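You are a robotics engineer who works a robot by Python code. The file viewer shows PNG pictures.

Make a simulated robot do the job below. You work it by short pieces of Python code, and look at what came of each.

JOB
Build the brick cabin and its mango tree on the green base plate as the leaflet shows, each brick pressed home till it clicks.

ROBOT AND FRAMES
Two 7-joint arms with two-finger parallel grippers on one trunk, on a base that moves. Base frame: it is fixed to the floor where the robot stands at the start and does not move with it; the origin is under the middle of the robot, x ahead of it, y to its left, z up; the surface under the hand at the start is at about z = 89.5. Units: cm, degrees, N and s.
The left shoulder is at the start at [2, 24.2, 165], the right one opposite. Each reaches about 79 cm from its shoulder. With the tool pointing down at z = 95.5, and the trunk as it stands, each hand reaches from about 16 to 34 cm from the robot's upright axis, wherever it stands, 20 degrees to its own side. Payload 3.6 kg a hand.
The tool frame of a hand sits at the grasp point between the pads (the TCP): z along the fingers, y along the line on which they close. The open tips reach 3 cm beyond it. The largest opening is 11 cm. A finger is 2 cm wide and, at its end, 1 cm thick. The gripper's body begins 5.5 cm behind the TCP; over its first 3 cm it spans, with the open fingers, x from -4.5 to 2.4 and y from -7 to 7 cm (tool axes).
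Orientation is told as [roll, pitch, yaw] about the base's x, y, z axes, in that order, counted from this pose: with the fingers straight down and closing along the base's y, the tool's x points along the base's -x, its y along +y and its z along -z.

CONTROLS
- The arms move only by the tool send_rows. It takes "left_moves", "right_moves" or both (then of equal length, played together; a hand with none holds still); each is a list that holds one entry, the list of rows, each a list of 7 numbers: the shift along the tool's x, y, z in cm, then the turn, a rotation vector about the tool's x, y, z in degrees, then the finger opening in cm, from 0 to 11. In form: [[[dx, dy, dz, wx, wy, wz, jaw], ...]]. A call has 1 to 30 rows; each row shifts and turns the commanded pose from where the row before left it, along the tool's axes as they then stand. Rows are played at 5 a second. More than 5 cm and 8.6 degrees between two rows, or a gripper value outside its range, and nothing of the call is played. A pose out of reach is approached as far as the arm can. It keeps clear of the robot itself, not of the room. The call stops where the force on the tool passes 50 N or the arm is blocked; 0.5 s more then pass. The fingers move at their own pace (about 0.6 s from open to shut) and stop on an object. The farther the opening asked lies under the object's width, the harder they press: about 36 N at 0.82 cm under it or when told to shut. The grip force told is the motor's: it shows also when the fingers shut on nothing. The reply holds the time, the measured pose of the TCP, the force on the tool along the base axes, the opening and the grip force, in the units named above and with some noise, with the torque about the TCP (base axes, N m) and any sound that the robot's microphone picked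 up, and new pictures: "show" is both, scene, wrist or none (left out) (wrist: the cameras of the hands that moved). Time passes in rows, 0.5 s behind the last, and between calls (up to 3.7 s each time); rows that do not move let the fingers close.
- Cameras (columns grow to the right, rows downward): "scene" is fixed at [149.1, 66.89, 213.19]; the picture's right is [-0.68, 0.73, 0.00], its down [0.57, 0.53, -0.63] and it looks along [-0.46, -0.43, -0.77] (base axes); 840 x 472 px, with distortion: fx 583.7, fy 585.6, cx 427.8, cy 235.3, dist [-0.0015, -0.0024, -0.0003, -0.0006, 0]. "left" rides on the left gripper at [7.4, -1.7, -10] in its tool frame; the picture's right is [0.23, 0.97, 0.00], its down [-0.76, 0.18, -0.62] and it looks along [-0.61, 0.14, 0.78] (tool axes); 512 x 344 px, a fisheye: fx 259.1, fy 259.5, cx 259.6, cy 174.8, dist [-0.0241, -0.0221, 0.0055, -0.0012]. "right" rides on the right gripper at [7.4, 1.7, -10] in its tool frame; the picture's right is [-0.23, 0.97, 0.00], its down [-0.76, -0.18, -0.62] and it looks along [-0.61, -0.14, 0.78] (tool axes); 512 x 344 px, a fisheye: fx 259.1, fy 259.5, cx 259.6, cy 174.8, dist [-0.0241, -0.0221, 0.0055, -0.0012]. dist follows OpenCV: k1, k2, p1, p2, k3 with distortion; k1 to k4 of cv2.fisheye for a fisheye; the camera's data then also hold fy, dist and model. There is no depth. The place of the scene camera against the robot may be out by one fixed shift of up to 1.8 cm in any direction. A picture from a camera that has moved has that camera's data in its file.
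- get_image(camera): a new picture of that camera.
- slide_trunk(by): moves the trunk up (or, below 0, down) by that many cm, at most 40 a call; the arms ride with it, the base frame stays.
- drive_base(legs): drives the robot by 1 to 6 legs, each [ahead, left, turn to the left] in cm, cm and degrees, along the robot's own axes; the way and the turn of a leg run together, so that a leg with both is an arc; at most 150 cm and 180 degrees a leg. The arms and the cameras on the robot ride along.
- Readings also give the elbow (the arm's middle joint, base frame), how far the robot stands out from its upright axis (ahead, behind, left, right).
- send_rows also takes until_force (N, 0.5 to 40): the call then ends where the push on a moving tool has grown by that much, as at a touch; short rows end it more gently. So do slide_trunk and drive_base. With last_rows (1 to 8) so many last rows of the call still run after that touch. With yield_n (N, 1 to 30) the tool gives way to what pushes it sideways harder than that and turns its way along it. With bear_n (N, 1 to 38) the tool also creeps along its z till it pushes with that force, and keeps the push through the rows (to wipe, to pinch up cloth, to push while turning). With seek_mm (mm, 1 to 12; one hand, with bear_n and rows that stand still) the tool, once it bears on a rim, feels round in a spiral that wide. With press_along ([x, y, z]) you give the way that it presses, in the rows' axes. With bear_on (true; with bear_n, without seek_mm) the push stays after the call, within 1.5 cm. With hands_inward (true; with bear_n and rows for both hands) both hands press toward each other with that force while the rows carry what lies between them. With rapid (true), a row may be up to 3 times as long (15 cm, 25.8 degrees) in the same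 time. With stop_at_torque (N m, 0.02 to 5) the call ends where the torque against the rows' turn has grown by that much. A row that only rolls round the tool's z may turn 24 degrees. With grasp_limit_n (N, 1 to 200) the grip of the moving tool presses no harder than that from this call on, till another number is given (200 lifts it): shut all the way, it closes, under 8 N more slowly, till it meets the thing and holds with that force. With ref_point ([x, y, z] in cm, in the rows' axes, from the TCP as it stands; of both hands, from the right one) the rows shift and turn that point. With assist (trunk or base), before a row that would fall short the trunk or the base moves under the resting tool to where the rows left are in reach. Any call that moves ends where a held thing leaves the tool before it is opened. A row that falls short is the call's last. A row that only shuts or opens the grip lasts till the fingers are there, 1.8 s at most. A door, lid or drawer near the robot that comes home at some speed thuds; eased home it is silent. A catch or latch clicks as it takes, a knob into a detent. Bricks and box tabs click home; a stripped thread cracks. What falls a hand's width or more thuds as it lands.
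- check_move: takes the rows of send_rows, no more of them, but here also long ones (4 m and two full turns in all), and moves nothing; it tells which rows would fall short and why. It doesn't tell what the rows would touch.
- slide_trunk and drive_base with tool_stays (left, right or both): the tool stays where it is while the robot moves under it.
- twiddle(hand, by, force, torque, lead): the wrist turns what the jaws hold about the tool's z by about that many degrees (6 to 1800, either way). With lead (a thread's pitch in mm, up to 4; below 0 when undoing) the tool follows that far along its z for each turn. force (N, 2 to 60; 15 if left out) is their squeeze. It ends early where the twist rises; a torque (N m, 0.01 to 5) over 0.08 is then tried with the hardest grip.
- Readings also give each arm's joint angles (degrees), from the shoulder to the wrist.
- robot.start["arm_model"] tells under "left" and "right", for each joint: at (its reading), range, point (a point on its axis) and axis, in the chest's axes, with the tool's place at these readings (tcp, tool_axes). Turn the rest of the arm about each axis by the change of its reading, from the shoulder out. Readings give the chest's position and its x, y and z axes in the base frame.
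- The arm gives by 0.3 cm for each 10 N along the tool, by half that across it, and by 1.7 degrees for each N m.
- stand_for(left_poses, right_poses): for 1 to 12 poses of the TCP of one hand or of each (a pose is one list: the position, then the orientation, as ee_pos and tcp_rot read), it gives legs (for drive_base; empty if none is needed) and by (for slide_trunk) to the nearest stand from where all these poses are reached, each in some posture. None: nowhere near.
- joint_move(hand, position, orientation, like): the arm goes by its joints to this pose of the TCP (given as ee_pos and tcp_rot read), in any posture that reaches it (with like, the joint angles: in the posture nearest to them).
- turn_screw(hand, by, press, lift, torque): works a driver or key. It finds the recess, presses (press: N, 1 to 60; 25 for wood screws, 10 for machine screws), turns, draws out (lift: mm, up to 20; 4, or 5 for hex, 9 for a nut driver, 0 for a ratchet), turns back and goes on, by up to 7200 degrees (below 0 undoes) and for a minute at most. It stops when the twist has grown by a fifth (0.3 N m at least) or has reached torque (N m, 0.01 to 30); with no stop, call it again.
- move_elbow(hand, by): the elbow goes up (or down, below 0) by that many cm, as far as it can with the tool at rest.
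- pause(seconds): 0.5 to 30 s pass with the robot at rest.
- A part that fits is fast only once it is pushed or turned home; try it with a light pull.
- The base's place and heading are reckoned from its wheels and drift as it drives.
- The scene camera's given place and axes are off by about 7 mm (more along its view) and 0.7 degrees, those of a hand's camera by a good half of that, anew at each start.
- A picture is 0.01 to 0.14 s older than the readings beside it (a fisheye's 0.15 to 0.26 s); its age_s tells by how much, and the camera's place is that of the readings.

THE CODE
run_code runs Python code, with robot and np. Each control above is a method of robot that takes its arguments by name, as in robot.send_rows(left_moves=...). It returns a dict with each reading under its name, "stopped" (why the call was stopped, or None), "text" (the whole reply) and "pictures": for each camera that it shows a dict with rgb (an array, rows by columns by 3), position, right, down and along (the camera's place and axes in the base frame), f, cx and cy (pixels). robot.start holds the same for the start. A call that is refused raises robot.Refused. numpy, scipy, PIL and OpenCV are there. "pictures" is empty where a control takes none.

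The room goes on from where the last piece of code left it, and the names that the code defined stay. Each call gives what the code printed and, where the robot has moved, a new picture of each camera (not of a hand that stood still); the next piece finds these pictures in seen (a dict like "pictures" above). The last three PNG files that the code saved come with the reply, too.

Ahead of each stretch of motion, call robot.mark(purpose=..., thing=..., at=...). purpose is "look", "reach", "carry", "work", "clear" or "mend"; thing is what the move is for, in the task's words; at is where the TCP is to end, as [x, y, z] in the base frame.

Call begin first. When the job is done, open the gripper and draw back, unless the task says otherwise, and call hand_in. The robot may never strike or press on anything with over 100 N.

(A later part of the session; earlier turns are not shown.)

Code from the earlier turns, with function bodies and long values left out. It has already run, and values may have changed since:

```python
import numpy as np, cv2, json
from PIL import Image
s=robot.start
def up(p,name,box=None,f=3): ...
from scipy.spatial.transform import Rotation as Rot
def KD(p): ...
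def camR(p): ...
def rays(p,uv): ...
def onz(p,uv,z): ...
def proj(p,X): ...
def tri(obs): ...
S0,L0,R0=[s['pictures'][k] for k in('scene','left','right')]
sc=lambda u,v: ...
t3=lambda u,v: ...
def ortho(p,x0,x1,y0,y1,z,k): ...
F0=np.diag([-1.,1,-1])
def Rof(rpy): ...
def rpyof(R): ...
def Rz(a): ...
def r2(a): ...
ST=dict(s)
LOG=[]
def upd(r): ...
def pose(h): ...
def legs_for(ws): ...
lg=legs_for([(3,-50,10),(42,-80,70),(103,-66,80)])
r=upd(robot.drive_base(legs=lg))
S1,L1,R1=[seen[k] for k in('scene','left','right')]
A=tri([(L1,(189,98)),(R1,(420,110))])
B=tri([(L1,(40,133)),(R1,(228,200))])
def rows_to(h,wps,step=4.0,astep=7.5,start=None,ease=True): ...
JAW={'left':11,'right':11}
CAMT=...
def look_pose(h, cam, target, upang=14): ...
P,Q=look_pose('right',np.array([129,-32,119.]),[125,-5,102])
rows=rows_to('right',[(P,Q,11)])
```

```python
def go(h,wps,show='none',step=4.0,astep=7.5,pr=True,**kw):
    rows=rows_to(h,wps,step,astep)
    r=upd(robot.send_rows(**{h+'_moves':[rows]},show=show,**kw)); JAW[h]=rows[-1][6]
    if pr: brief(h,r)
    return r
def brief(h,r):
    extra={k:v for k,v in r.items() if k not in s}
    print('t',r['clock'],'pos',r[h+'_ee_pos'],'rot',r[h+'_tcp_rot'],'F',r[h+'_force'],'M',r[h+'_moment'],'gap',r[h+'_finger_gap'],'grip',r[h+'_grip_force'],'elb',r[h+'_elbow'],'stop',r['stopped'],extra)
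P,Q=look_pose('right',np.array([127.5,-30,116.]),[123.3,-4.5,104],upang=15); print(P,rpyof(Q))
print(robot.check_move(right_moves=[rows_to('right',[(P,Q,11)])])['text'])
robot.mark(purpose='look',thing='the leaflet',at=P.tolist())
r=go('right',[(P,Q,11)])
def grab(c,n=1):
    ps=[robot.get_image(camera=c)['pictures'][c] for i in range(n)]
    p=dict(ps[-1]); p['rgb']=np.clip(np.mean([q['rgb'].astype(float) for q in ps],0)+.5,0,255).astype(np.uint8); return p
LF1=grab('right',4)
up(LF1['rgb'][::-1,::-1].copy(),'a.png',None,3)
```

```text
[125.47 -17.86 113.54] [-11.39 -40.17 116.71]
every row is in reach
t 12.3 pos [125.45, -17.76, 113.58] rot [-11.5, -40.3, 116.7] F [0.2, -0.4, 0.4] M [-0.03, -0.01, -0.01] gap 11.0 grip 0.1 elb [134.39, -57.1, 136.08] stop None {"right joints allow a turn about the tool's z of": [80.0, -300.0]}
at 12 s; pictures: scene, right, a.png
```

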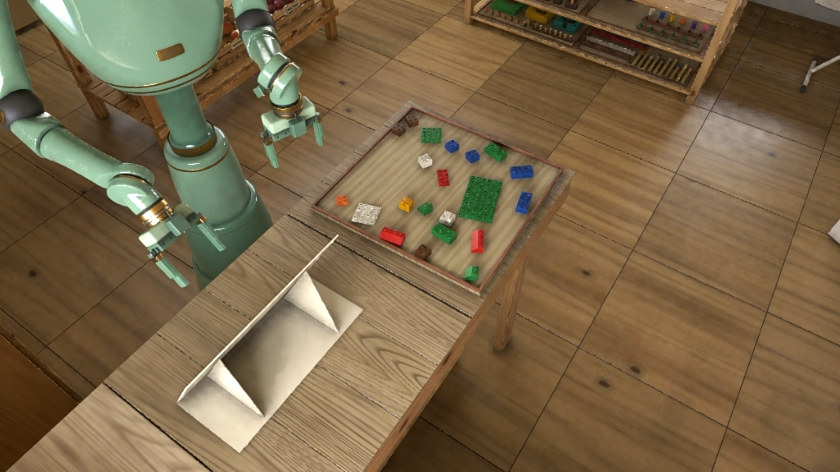

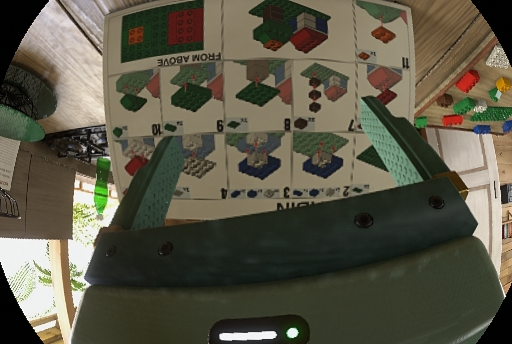

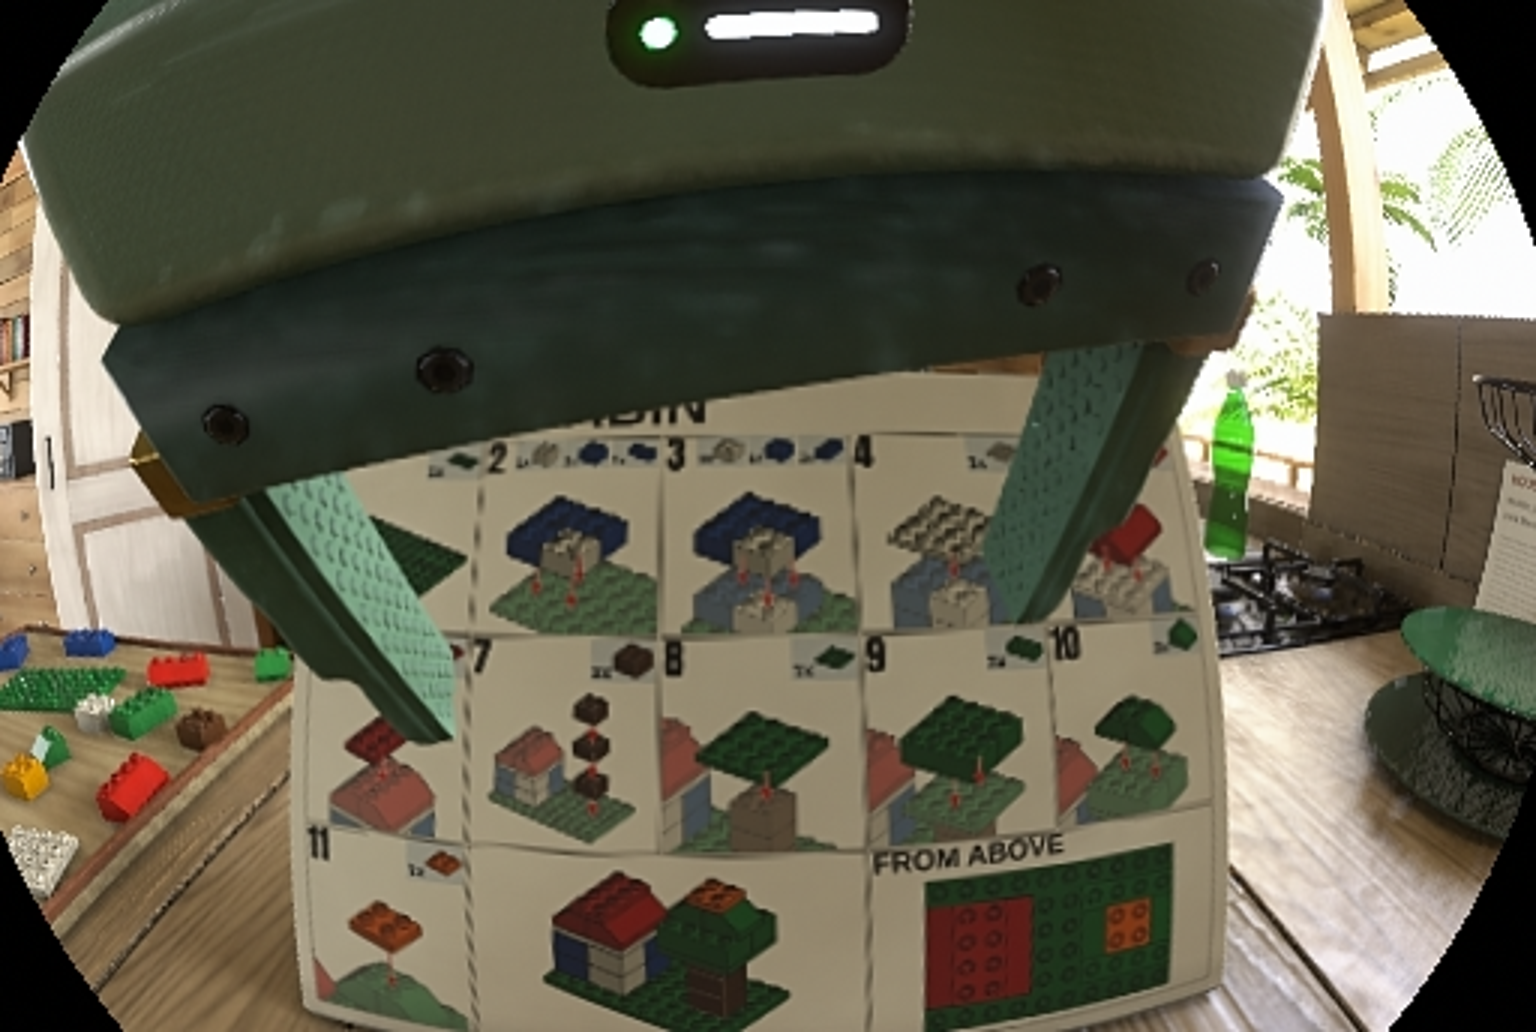

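```python
f3=lambda u,v:(511-(u/3-1/3),343-(v/3-1/3))
TR=tri([(L1,(511-(300+965/5-.4),343-(70+97/5-.4))),(LF1,f3(1160,380))]);print(TR)
a=tri([(L1,(189,98)),(R1,(420,110)),(LF1,f3(300,1010))]);b=tri([(L1,(40,133)),(R1,(228,200)),(LF1,f3(1222,988))]);print(a,b)
# grid corners seen in both
c=tri([(L1,(511-(300+866/5-.4),343-(70+140/5-.4))),(LF1,f3(1030,432))]);print(c)
ex=b[0]-a[0]; W=np.linalg.norm(ex); ex/=W; ey=TR[0]-b[0]; ey-=ex*(ey@ex); H=np.linalg.norm(ey); ey/=H; LO=a[0]; ln=np.cross(ex,ey); print(W,H,ex,ey,ln)
def leaf(p,x0,x1,y0,y1,k,name=None):
    X,Y=np.meshgrid(np.arange(x0,x1,1/k),np.arange(y1,y0,-1/k))
    P=LO+X.reshape(-1,1)*ex+Y.reshape(-1,1)*ey
    uv=proj(p,P).astype(np.float32).reshape(X.shape+(2,))
    im=cv2.remap(p['rgb'],uv[...,0],uv[...,1],cv2.INTER_LANCZOS4)
    im=(255*(im/255.)**0.7).astype(np.uint8)
    if name: Image.fromarray(im).save(name)
    return im
leaf(LF1,-1,42,-1,31,36,'a.png');
```

```text
(array([140.85,   5.82, 116.3 ]), [array([-0.4,  0.4]), array([ 0.5, -0.9])])
(array([104.35, -13.92,  90.22]), [array([ 0.7, -0.5]), array([-1.7,  1.1]), array([2. , 0.9])]) (array([144.29,  -7.47,  91.11]), [array([-0.3,  0.1]), array([0.4, 2.4]), array([ 1.1, -3.7])])
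(array([133.98,   4.27, 113.44]), [array([-1.1,  1.1]), array([ 1.2, -2.5])])
40.46501376018787 28.67733004897181 [0.99 0.16 0.02] [-0.1   0.47  0.88] [ 0.13 -0.87  0.48]
at 12 s; pictures: a.png
```

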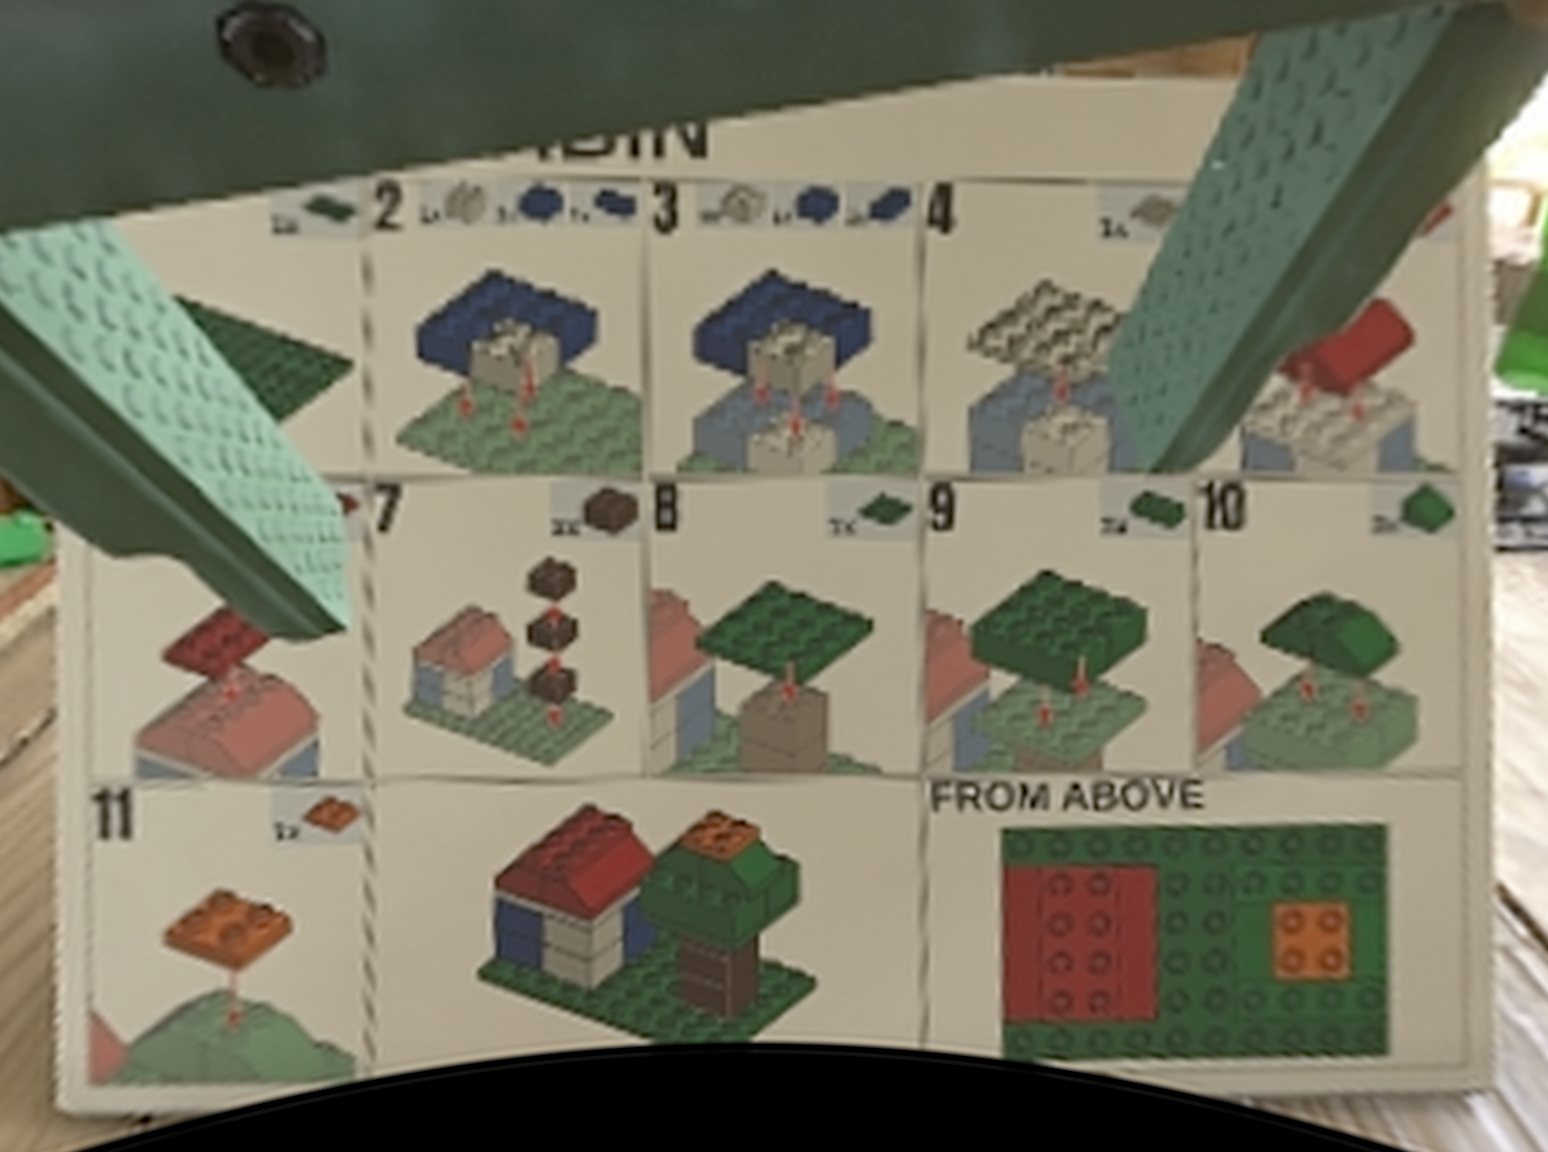

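```python
tg=LO+14*ex+22.5*ey
P,Q=look_pose('right',tg+19.5*ln-1.5*ey,tg,upang=14); print(P,rpyof(Q))
tips=[P+Q@np.array([a,b,3]) for a in(-1,1) for b in(-6.5,6.5)]; print([(t-LO)@ln for t in tips])
print(robot.check_move(right_moves=[rows_to('right',[(P,Q,11)])])['text'])
```

```text
[116.82  -6.67 115.78] [-11.33 -40.02 115.93]
[np.float64(3.817317939836217), np.float64(4.865924966979306), np.float64(4.489121334732058), np.float64(5.537728361875148)]
every row is in reach
at 12 s; pictures: scene
```

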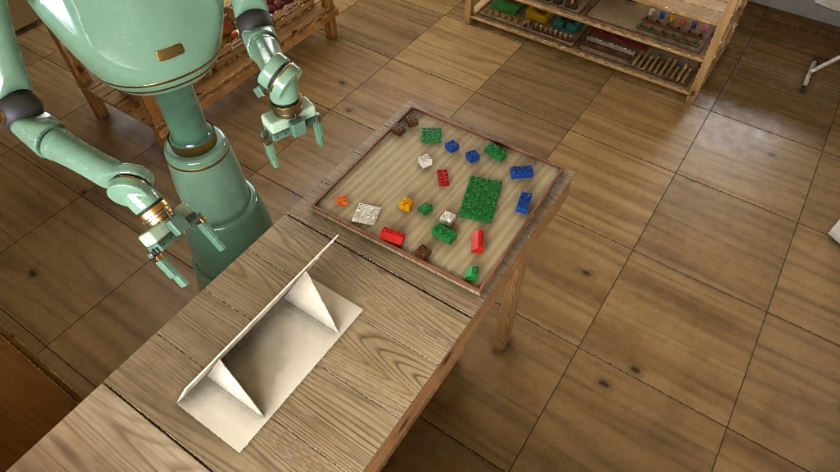

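```python
robot.mark(purpose='look',thing='the leaflet, steps 1 to 4',at=P.tolist())
r=go('right',[(P,Q,11)],step=3)
LF2=grab('right',5)
leaf(LF2,-1,33,7,31,46,'a.png');
```

```text
t 13.9 pos [116.95, -6.71, 116.06] rot [-11.3, -40.3, 116.2] F [0.5, -0.4, 0.1] M [0.01, -0.01, -0.01] gap 11.0 grip 0.1 elb [125.65, -45.88, 140.26] stop None {"right joints allow a turn about the tool's z of": [70.0, -270.0]}
at 14 s; pictures: scene, right, a.png
```

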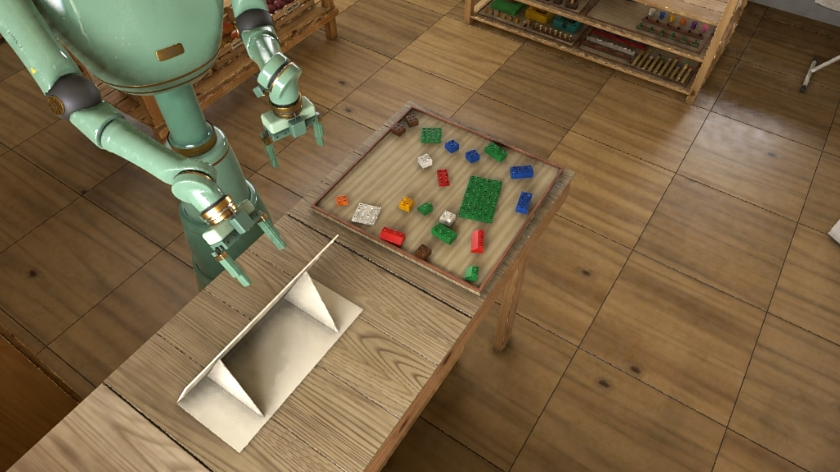

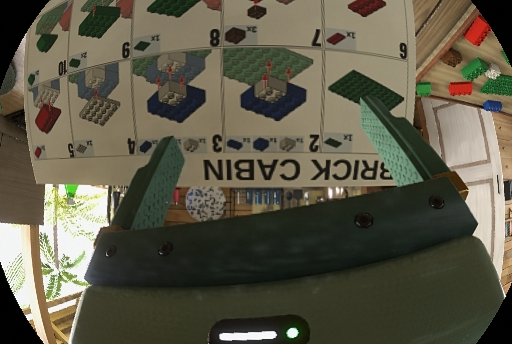

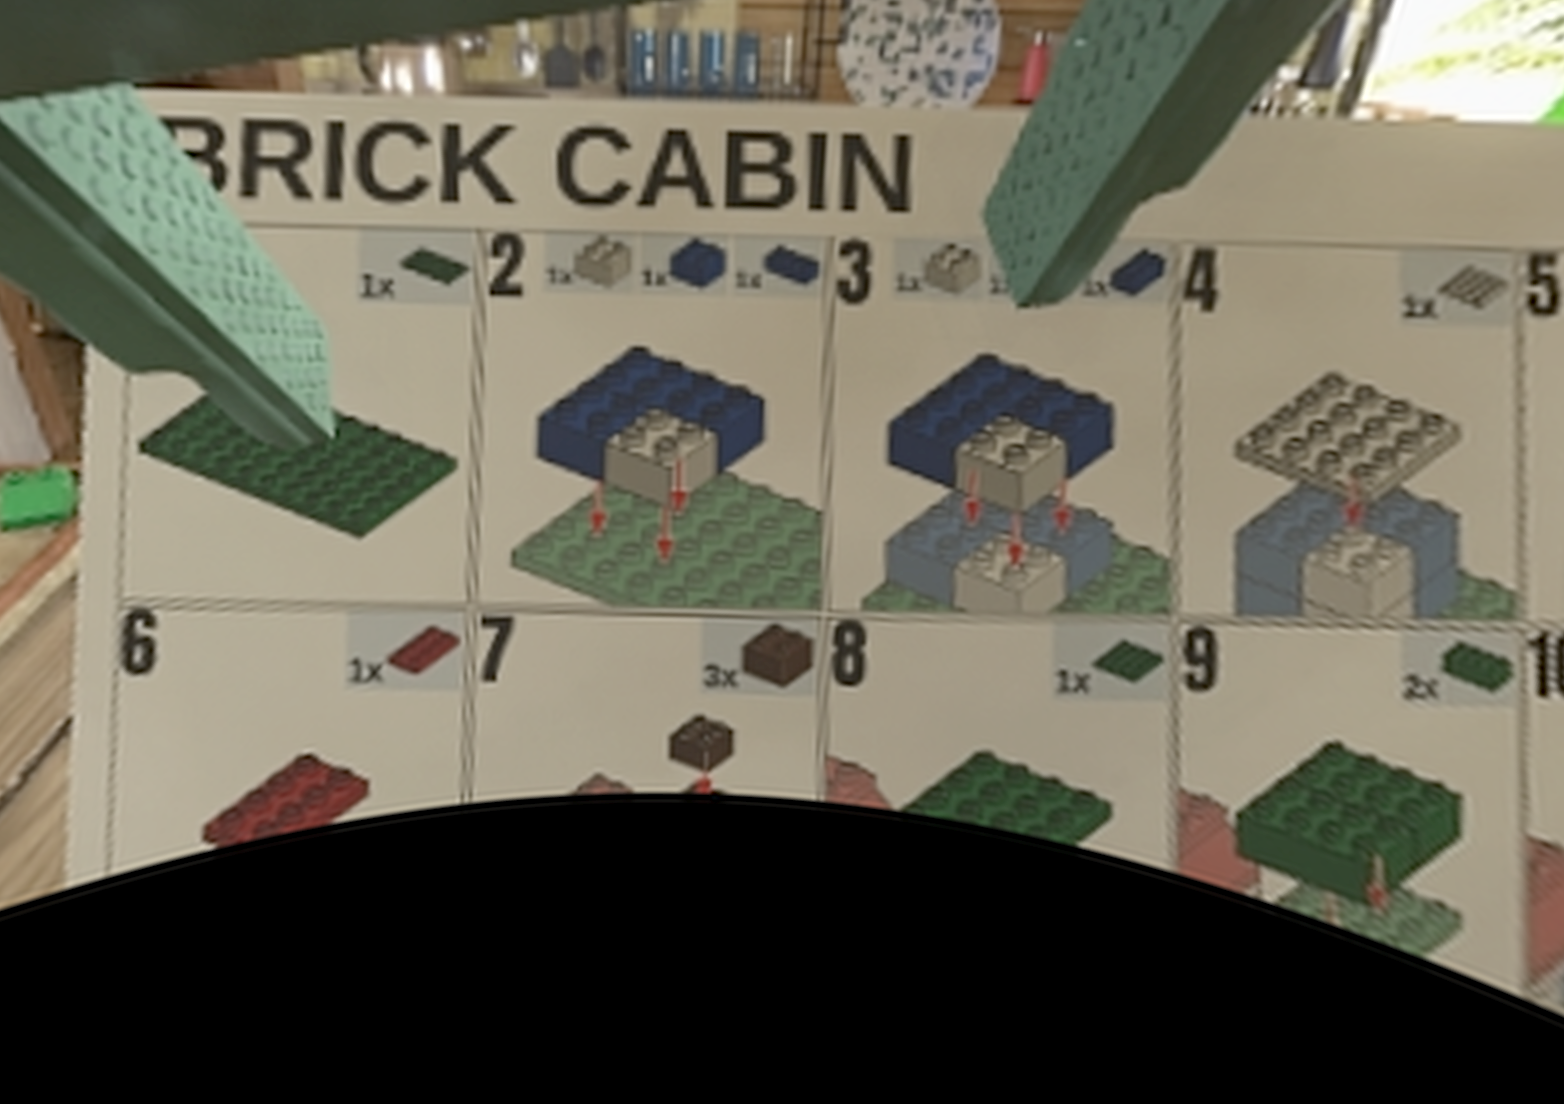

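```python
a=leaf(LF2,9,25,17,27,95,'a.png')
a=leaf(LF2,24,42,8,27,60,'b.png')
a=leaf(LF1,8,41,0,18,48,'c.png')
```

```text
at 14 s; pictures: a.png, b.png, c.png
```

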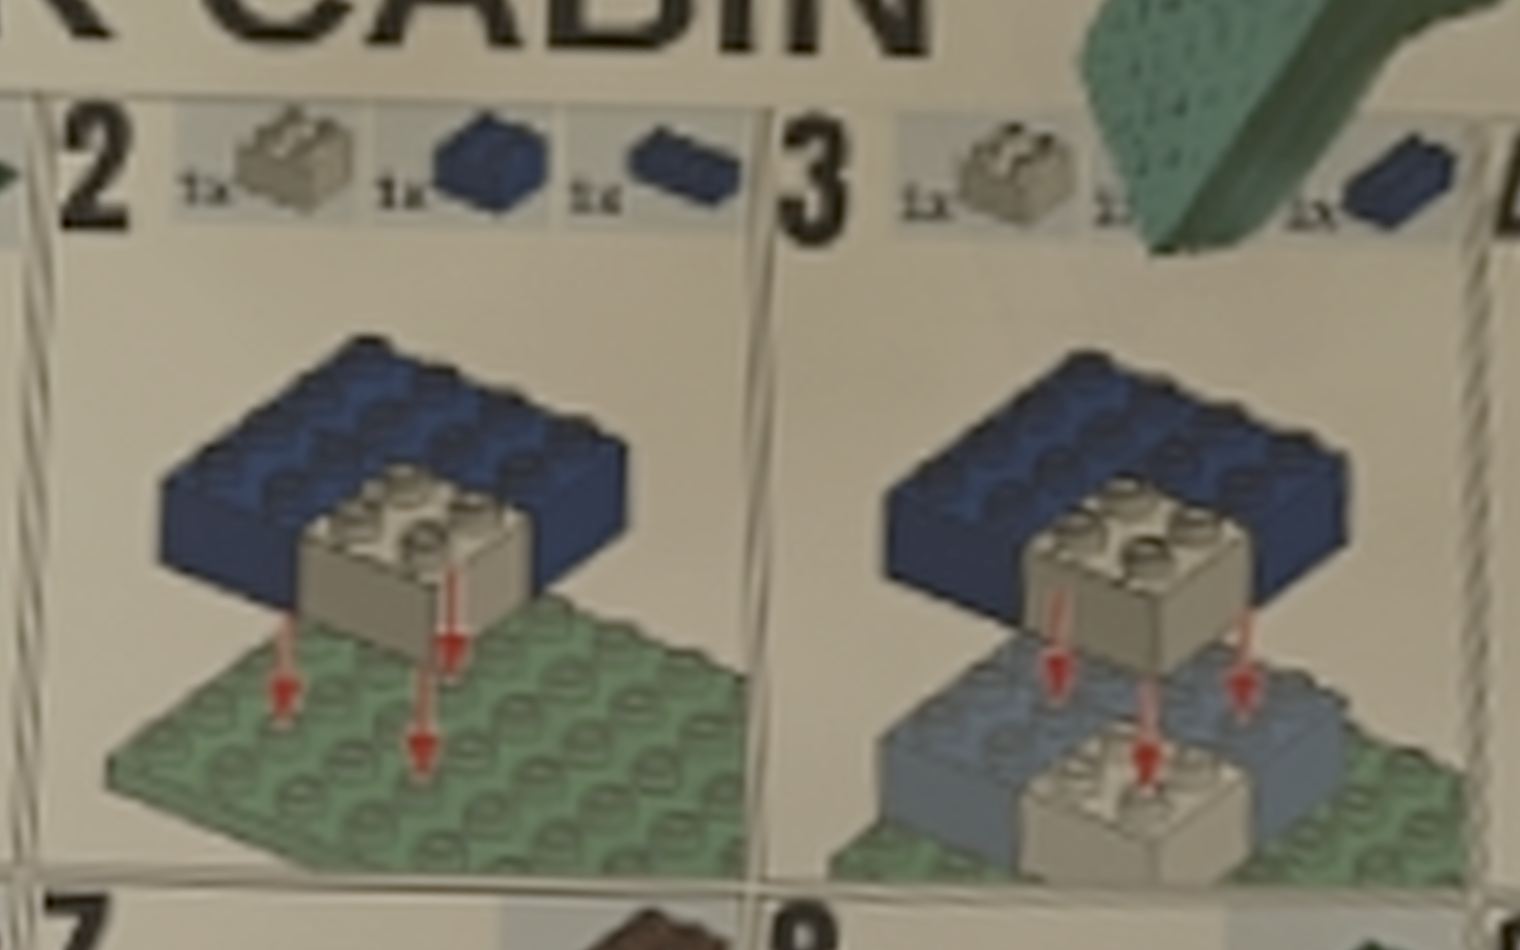

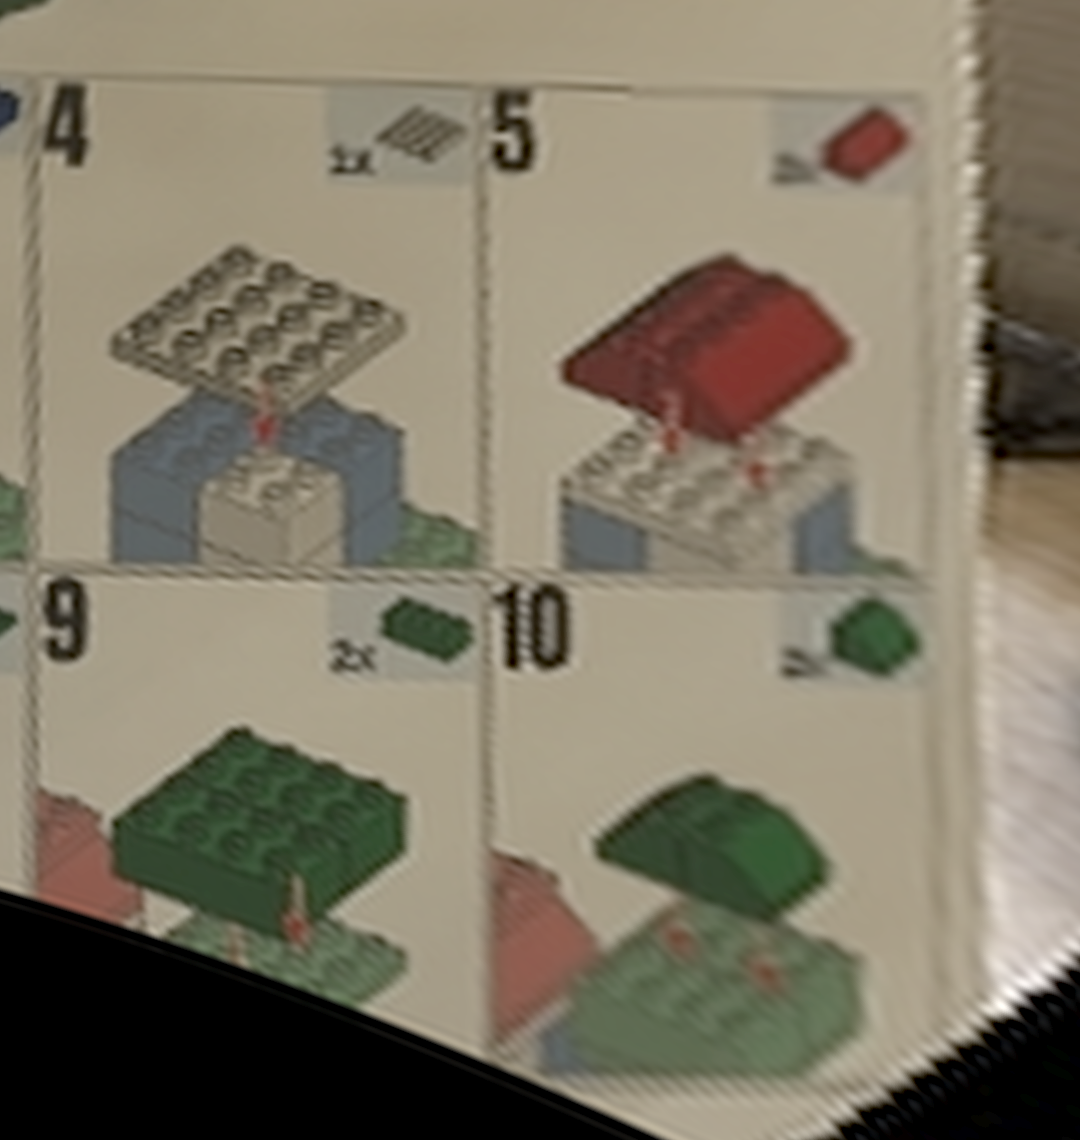

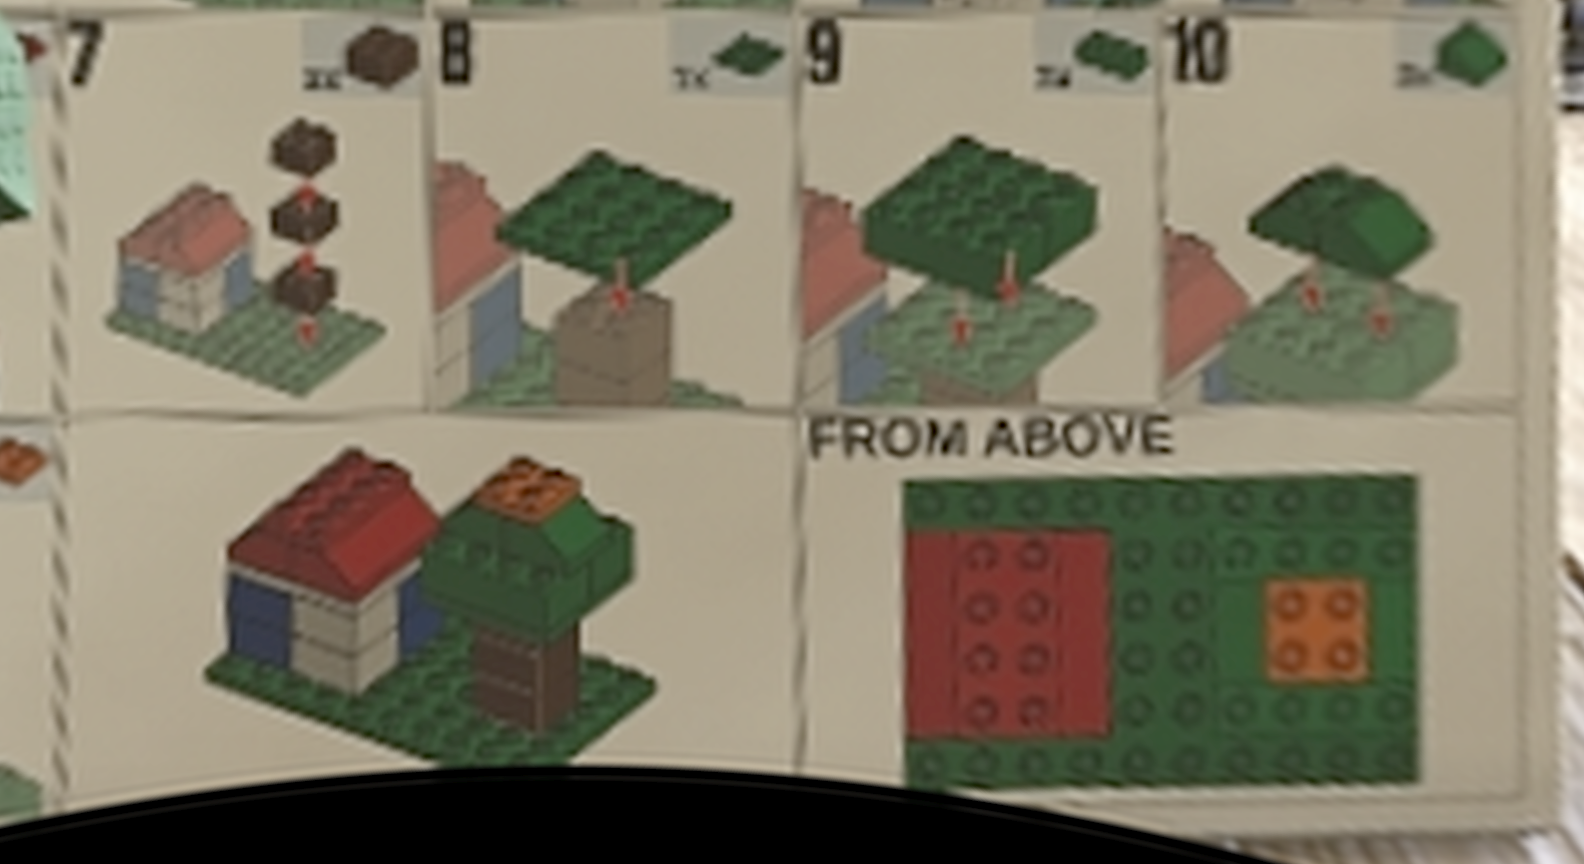

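```python
import time
def rel2w(p,yaw,base=None):
    b=ST['robot x, y, heading'] if base is None else base
    q=r2(b[2])@np.array(p[:2])+b[:2]
    return [float(q[0]),float(q[1]),float(p[2]),0.,0.,float((yaw+b[2]+180)%360-180)]
t0=time.time()
for ang in (0,-45,-90,-120):
    out=[]
    for d in (10,20,30,45,52,55,57,59,62):
        p=np.array([2,-24.2])+d*np.array([np.cos(np.radians(ang)),np.sin(np.radians(ang))])
        q=robot.stand_for(right_poses=[rel2w([p[0],p[1],94],ang)])
        out.append((d,q.get('by') if q.get('legs')==[] else 'X'))
    print(ang,out,time.time()-t0)
```

```text
0 [(10, -10.0), (20, -10.0), (30, -20.0), (45, -40.0), (52, -50.0), (55, -50.0), (57, -60.0), (59, -70.0), (62, 'X')] 4.907780647277832
-45 [(10, -10.0), (20, -10.0), (30, -20.0), (45, -40.0), (52, -50.0), (55, 'X'), (57, 'X'), (59, 'X'), (62, 'X')] 9.14892840385437
-90 [(10, -10.0), (20, -10.0), (30, -20.0), (45, -40.0), (52, 'X'), (55, 'X'), (57, 'X'), (59, 'X'), (62, 'X')] 12.771331787109375
-120 [(10, -10.0), (20, -10.0), (30, -20.0), (45, -40.0), (52, 'X'), (55, 'X'), (57, 'X'), (59, 'X'), (62, 'X')] 16.222567319869995
at 14 s; pictures: scene
```

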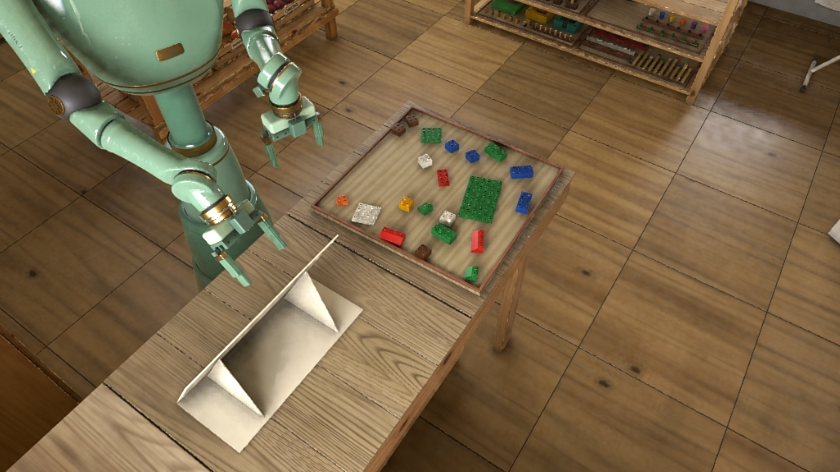

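```python
AM=s['arm_model']
def fk(h,q):
    m=AM[h]; R=np.eye(3); t=np.zeros(3); pts=[]; ax=[]
    for i in range(7):
        a=np.array(m['axis'][i]); a=a/np.linalg.norm(a); p=np.array(m['point'][i])
        pts.append(R@p+t); ax.append(R@a)
        Ri=cv2.Rodrigues(a*np.radians(q[i]-m['at'][i]))[0]
        t=R@(p-Ri@p)+t; R=R@Ri
    return R@np.array(m['tcp'])+t,R@np.array(m['tool_axes']).T,np.array(pts),np.array(ax)
def ik(h,P,Q,q0,it=60,marg=4):
    q=np.array(q0,float); lo,hi=np.array(AM[h]['range']).T; lo=lo+marg;hi=hi-marg
    for k in range(it):
        p,R,pts,ax=fk(h,q); e=np.r_[P-p,20*cv2.Rodrigues(Q@R.T)[0].ravel()]
        if np.linalg.norm(e)<.02: break
        J=np.r_[np.cross(ax,p-pts).T,20*ax.T]
        w=np.ones(7)
        for _ in range(3):
            Jw=J*w; dq=np.degrees(w*(Jw.T@np.linalg.solve(Jw@Jw.T+.5*np.eye(6),e)))
            bad=((q<=lo+1e-6)&(dq<0))|((q>=hi-1e-6)&(dq>0))
            if not bad.any(): break
            w[bad]=0
        dq*=min(1,15/(np.abs(dq).max()+1e-9)); q=np.clip(q+dq,lo,hi)
    return q,np.linalg.norm(e),pts[3]
# check FK against the reading
C=np.array(ST['chest axes']).T; p,R,pts,_=fk('right',ST['right_joint angles']); print(C@p+ST['chest position'],ST['right_ee_pos'],ST['right_joint angles'])
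BR=dict(b22a=(44.6,-20.1),b22b=(43.7,-12.6),b24a=(39.1,2.5),b24b=(48.4,10.5),g24a=(37.4,-8.6),g44=(45.1,-28.2),brA=(44.3,-37.6),brB=(50.4,-37.7),w22a=(55.1,-21.6),rp=(56.6,-13),w22b=(67.5,-1.6),g24b=(72.3,1.4),gs1=(69.1,-8.4),ye=(71.6,-13.6),rs1=(68.1,9.9),gs2=(77.3,15.5),brC=(80.9,1.6),rs2=(82.4,-8.2),w44=(81.7,-19.1),org=(83,-28),cab=(51.3,-1.6),tree=(59.7,2.8))
BR={k:np.array(v)+[.8,0] for k,v in BR.items()}
def survey(base,tr,h='right',z=94):
    out=[]
    for k,v in BR.items():
        rel=r2(-base[2])@(v-base[:2]); P=np.r_[rel,z-165-tr]
        sh=np.array([1.95,-24.2 if h=='right' else 24.2,0]); d=np.linalg.norm(P+[0,0,19]-sh)
        ang=np.degrees(np.arctan2(rel[1]-sh[1],rel[0]-sh[0]))
        q,e,el=ik(h,P,Rof([0,0,ang*.5]),AM[h]['at'])
        print(k.ljust(5),'d %.1f ang %.0f'%(d,ang),'e %.2f'%e,q.round(0),'elbz %.0f'%(el[2]+165+tr))
survey(np.array([10.4,-4.8,62]),-34)
# drift: tray corners from the left camera now, against the start
print(onz(L1,[(291,12)],91.5),onz(S0,[sc(60,580)],91.5), onz(L1,[(332,45),(330,96),(448,109)],90.6),onz(S0,[sc(210,550),sc(332,618),sc(625,355)],90.6))
```

```text
[116.96  -6.8  116.05] [116.95, -6.71, 116.06] [33.4, -1.5, -34.3, 45.1, 18.3, -39.7, 10.9]
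b22a  d 22.8 ang -86 e 2.80 [ -62.    9.   40.  140.   78. -108.   61.] elbz 115
b22b  d 21.6 ang -53 e 3.84 [ -47.   20.   24.  140.   80. -125.   72.] elbz 109
b24a  d 25.7 ang 5 e 0.32 [ -19.  -19.    5.  140.   52. -160.   48.] elbz 102
b24b  d 34.9 ang -6 e 0.41 [   6.  -19.   19.  121.   48. -160.   44.] elbz 102
g24a  d 19.7 ang -15 e 5.71 [ -33.   44.  -14.  140.   73. -119.   89.] elbz 110
g44   d 26.2 ang -108 e 0.00 [ -62.   -8.   57.  140.   80. -110.   50.] elbz 115
brA   d 31.9 ang -124 e 0.00 [ -62.  -13.   71.  127.   87. -108.   36.] elbz 115
brB   d 34.8 ang -113 e 0.01 [ -61.   -0.   70.  121.   90. -108.   38.] elbz 115
w22a  d 30.2 ang -79 e 0.02 [ -42.   11.   54.  131.   90. -134.   59.] elbz 107
rp    d 30.6 ang -59 e 0.02 [ -26.   13.   43.  130.   94. -153.   70.] elbz 103
w22b  d 41.9 ang -42 e 0.00 [   4.   21.   32.  103.   86. -158.   63.] elbz 103
g24b  d 47.0 ang -41 e 0.00 [  13.   26.   27.   89.   76. -146.   52.] elbz 105
gs1   d 41.8 ang -53 e 0.01 [  -6.   26.   39.  103.   89. -151.   59.] elbz 104
ye    d 43.6 ang -61 e 0.00 [ -10.   30.   46.   98.   87. -144.   52.] elbz 105
rs1   d 47.2 ang -28 e 0.00 [  20.   19.   18.   88.   72. -148.   55.] elbz 104
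gs2   d 57.3 ang -29 e 0.00 [  44.   28.    4.   47.   56. -117.   32.] elbz 113
brC   d 54.6 ang -44 e 0.00 [  27.   37.   20.   61.   65. -125.   33.] elbz 110
rs2   d 54.0 ang -55 e 0.01 [  15.   42.   31.   64.   69. -125.   31.] elbz 110
w44   d 53.2 ang -67 e 0.00 [  -1.   45.   46.   67.   75. -125.   28.] elbz 110
org   d 55.9 ang -77 e 0.00 [  -9.   51.   54.   55.   74. -116.   17.] elbz 113
cab   d 29.4 ang -29 e 0.00 [ -18.   19.   16.  133.   95. -160.   86.] elbz 102
tree  d 37.3 ang -30 e 0.00 [  -2.   22.   17.  115.   95. -160.   79.] elbz 102
[[ 89.04 -29.36  91.5 ]] [[ 90.34 -32.13  91.5 ]] [[ 81.94 -24.96  90.6 ]
 [ 80.72 -16.14  90.6 ]
 [ 54.04 -18.45  90.6 ]] [[ 82.58 -28.36  90.6 ]
 [ 81.4  -19.49  90.6 ]
 [ 54.74 -21.92  90.6 ]]
at 14 s; pictures: none, as the robot has not moved
```

```python
def tips_of(st,h):
    P=np.array(st[h+'_ee_pos']);R=Rof(st[h+'_tcp_rot']); return [P+R@np.array([0,b,3]) for b in(-6,6)]
def ov(p,pts,box,f,name,col=(255,0,255)):
    im=cv2.resize(p['rgb'][box[1]:box[3],box[0]:box[2]],None,fx=f,fy=f,interpolation=cv2.INTER_CUBIC)
    for uv in proj(p,pts): cv2.circle(im,tuple(int(x) for x in (uv-box[:2]+.5)*f),3,col,-1)
    if name: Image.fromarray(im).save(name)
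    return im
a=ov(S0,tips_of(s,'left')+tips_of(s,'right'),(430,0,630,140),4,None)
b=ov(S1,tips_of(LOG[0],'left')+tips_of(LOG[0],'right'),(90,110,340,250),4,None)
Image.fromarray(np.hstack([a,b])).save('a.png')
def dry(base,tr,seq):
    cur=ST['robot x, y, heading']; wps=[]; names=[]
    for k,z,yaw in seq:
        rel=r2(-base[2])@(BR[k]-base[:2]); w=rel2w([rel[0],rel[1],z-tr],yaw-base[2])
        wps.append((w[:3],Rof(w[3:]),6)); names.append(k)
    rows=rows_to('right',wps,step=200,astep=179)
    print(list(enumerate(names,1))); print(robot.check_move(right_moves=[rows])['text'])
base=np.array([10.4,-4.8,60])
dry(base,-30,[('cab',105,28),('b22a',100,0),('b22a',94,0),('cab',100,28),('cab',94,28),('b24a',94,30),('cab',100,118),('g24a',100,0),('g24a',94,0),('tree',106,118),('tree',101,118)])
dry(base,-30,[('cab',105,28),('gs2',100,28),('gs2',94,28),('tree',106,28),('org',100,0),('org',93.3,0),('tree',106,28),('brA',100,0),('brA',94,0),('tree',100,28),('tree',94,28)])
```

```text
[(1, 'cab'), (2, 'b22a'), (3, 'b22a'), (4, 'cab'), (5, 'cab'), (6, 'b24a'), (7, 'cab'), (8, 'g24a'), (9, 'g24a'), (10, 'tree'), (11, 'tree')]
right hand would fall short: row 2, 3, 4, 8, 9, 10 (row 2: joint 4 at its end (1 is at the shoulder); short by 16.3 cm and 23.0 degrees; another posture of the arm reaches the last pose; with assist the robot looks for a place from which the rows are in reach)
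[(1, 'cab'), (2, 'gs2'), (3, 'gs2'), (4, 'tree'), (5, 'org'), (6, 'org'), (7, 'tree'), (8, 'brA'), (9, 'brA'), (10, 'tree'), (11, 'tree')]
right hand would fall short: row 8, 9 (row 8: joint 4 at its end (1 is at the shoulder); short by 23.1 cm and 14.0 degrees; another posture of the arm reaches the last pose; with assist the robot looks for a place from which the rows are in reach)
at 14 s; pictures: scene, a.png
```

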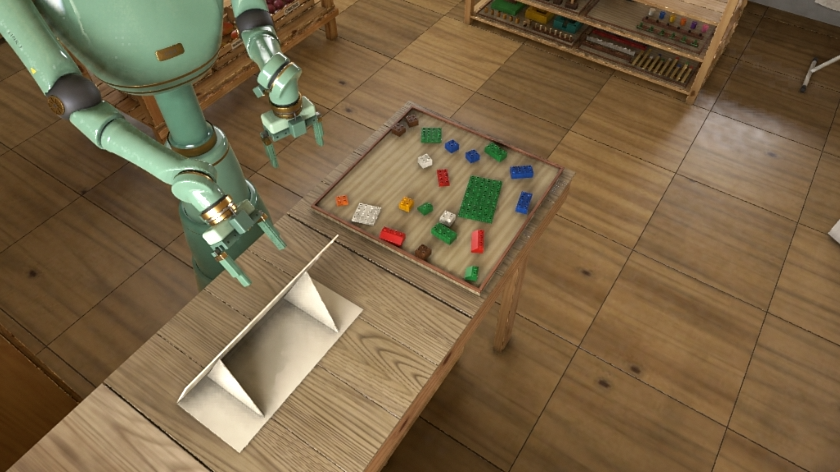

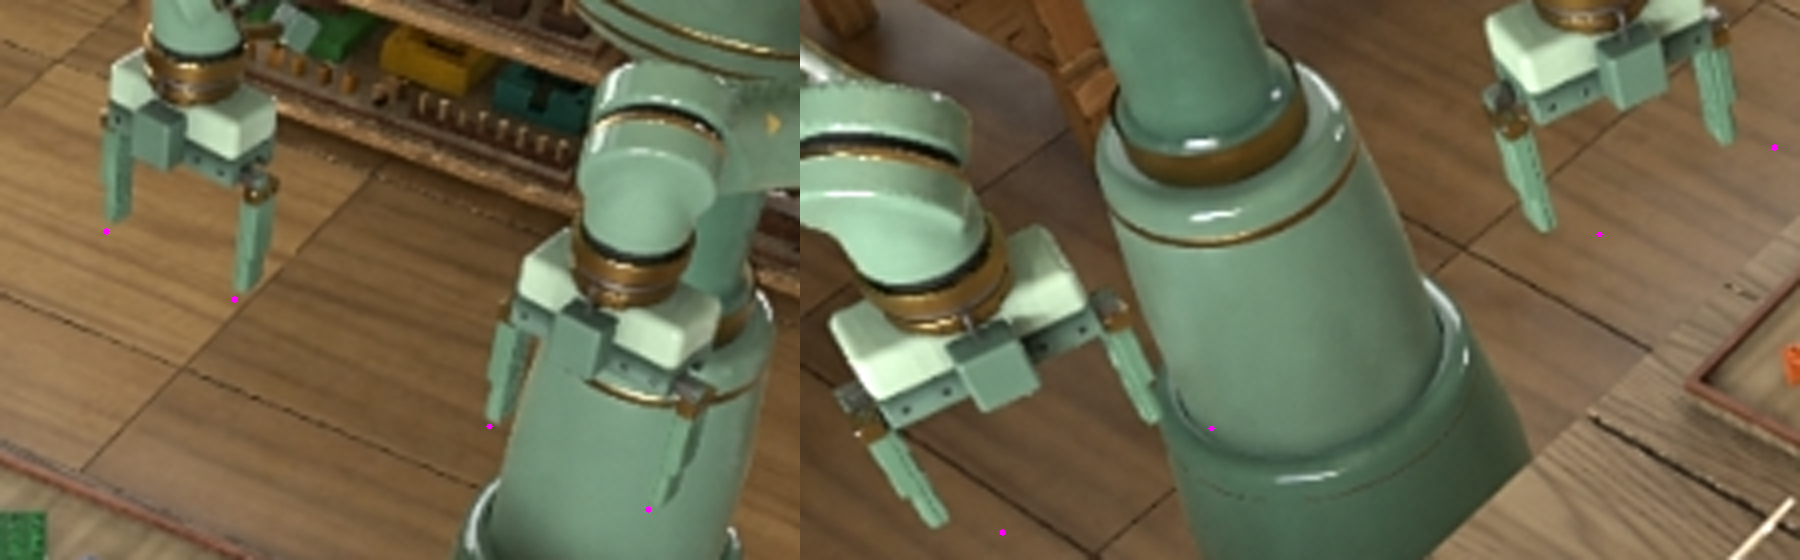

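```python
th=np.linspace(0,2*np.pi,60)
def ring(c,r,z): return np.c_[c[0]+r*np.cos(th),c[1]+r*np.sin(th),np.full(len(th),z)]
a=ov(S0,np.vstack([ring((0,0),r,z) for r,z in((15,15),(14,50),(12,80),(9,108),(25,0))]),(480,20,680,330),3,None)
b=ov(S1,np.vstack([ring((102.5,-66.2),r,z) for r,z in((14,50),(12,80),(9,108),(5,130))]),(100,0,300,310),3,None)
Image.fromarray(np.hstack([a,b])).save('a.png')
for base in (np.array([10.4,-4.8,60]),np.array([12.5,-8.5,48])):
  for tr in (-15,-21):
    print(base,tr)
    dry(base,tr,[('cab',105,28),('b22a',100,0),('b22a',94,0),('cab',100,28),('b24a',94,30),('cab',100,118),('w22b',94,28),('cab',100,28),('g24a',94,0),('tree',106,118),('brA',100,0),('brA',94,0),('tree',100,28),('tree',94,28),('g44',93,0),('tree',100,28)])
```

```text
[10.4 -4.8 60. ] -15
[(1, 'cab'), (2, 'b22a'), (3, 'b22a'), (4, 'cab'), (5, 'b24a'), (6, 'cab'), (7, 'w22b'), (8, 'cab'), (9, 'g24a'), (10, 'tree'), (11, 'brA'), (12, 'brA'), (13, 'tree'), (14, 'tree'), (15, 'g44'), (16, 'tree')]
every row is in reach
[10.4 -4.8 60. ] -21
[(1, 'cab'), (2, 'b22a'), (3, 'b22a'), (4, 'cab'), (5, 'b24a'), (6, 'cab'), (7, 'w22b'), (8, 'cab'), (9, 'g24a'), (10, 'tree'), (11, 'brA'), (12, 'brA'), (13, 'tree'), (14, 'tree'), (15, 'g44'), (16, 'tree')]
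every row is in reach
[12.5 -8.5 48. ] -15
[(1, 'cab'), (2, 'b22a'), (3, 'b22a'), (4, 'cab'), (5, 'b24a'), (6, 'cab'), (7, 'w22b'), (8, 'cab'), (9, 'g24a'), (10, 'tree'), (11, 'brA'), (12, 'brA'), (13, 'tree'), (14, 'tree'), (15, 'g44'), (16, 'tree')]
every row is in reach
[12.5 -8.5 48. ] -21
[(1, 'cab'), (2, 'b22a'), (3, 'b22a'), (4, 'cab'), (5, 'b24a'), (6, 'cab'), (7, 'w22b'), (8, 'cab'), (9, 'g24a'), (10, 'tree'), (11, 'brA'), (12, 'brA'), (13, 'tree'), (14, 'tree'), (15, 'g44'), (16, 'tree')]
every row is in reach
at 14 s; pictures: scene, a.png
```

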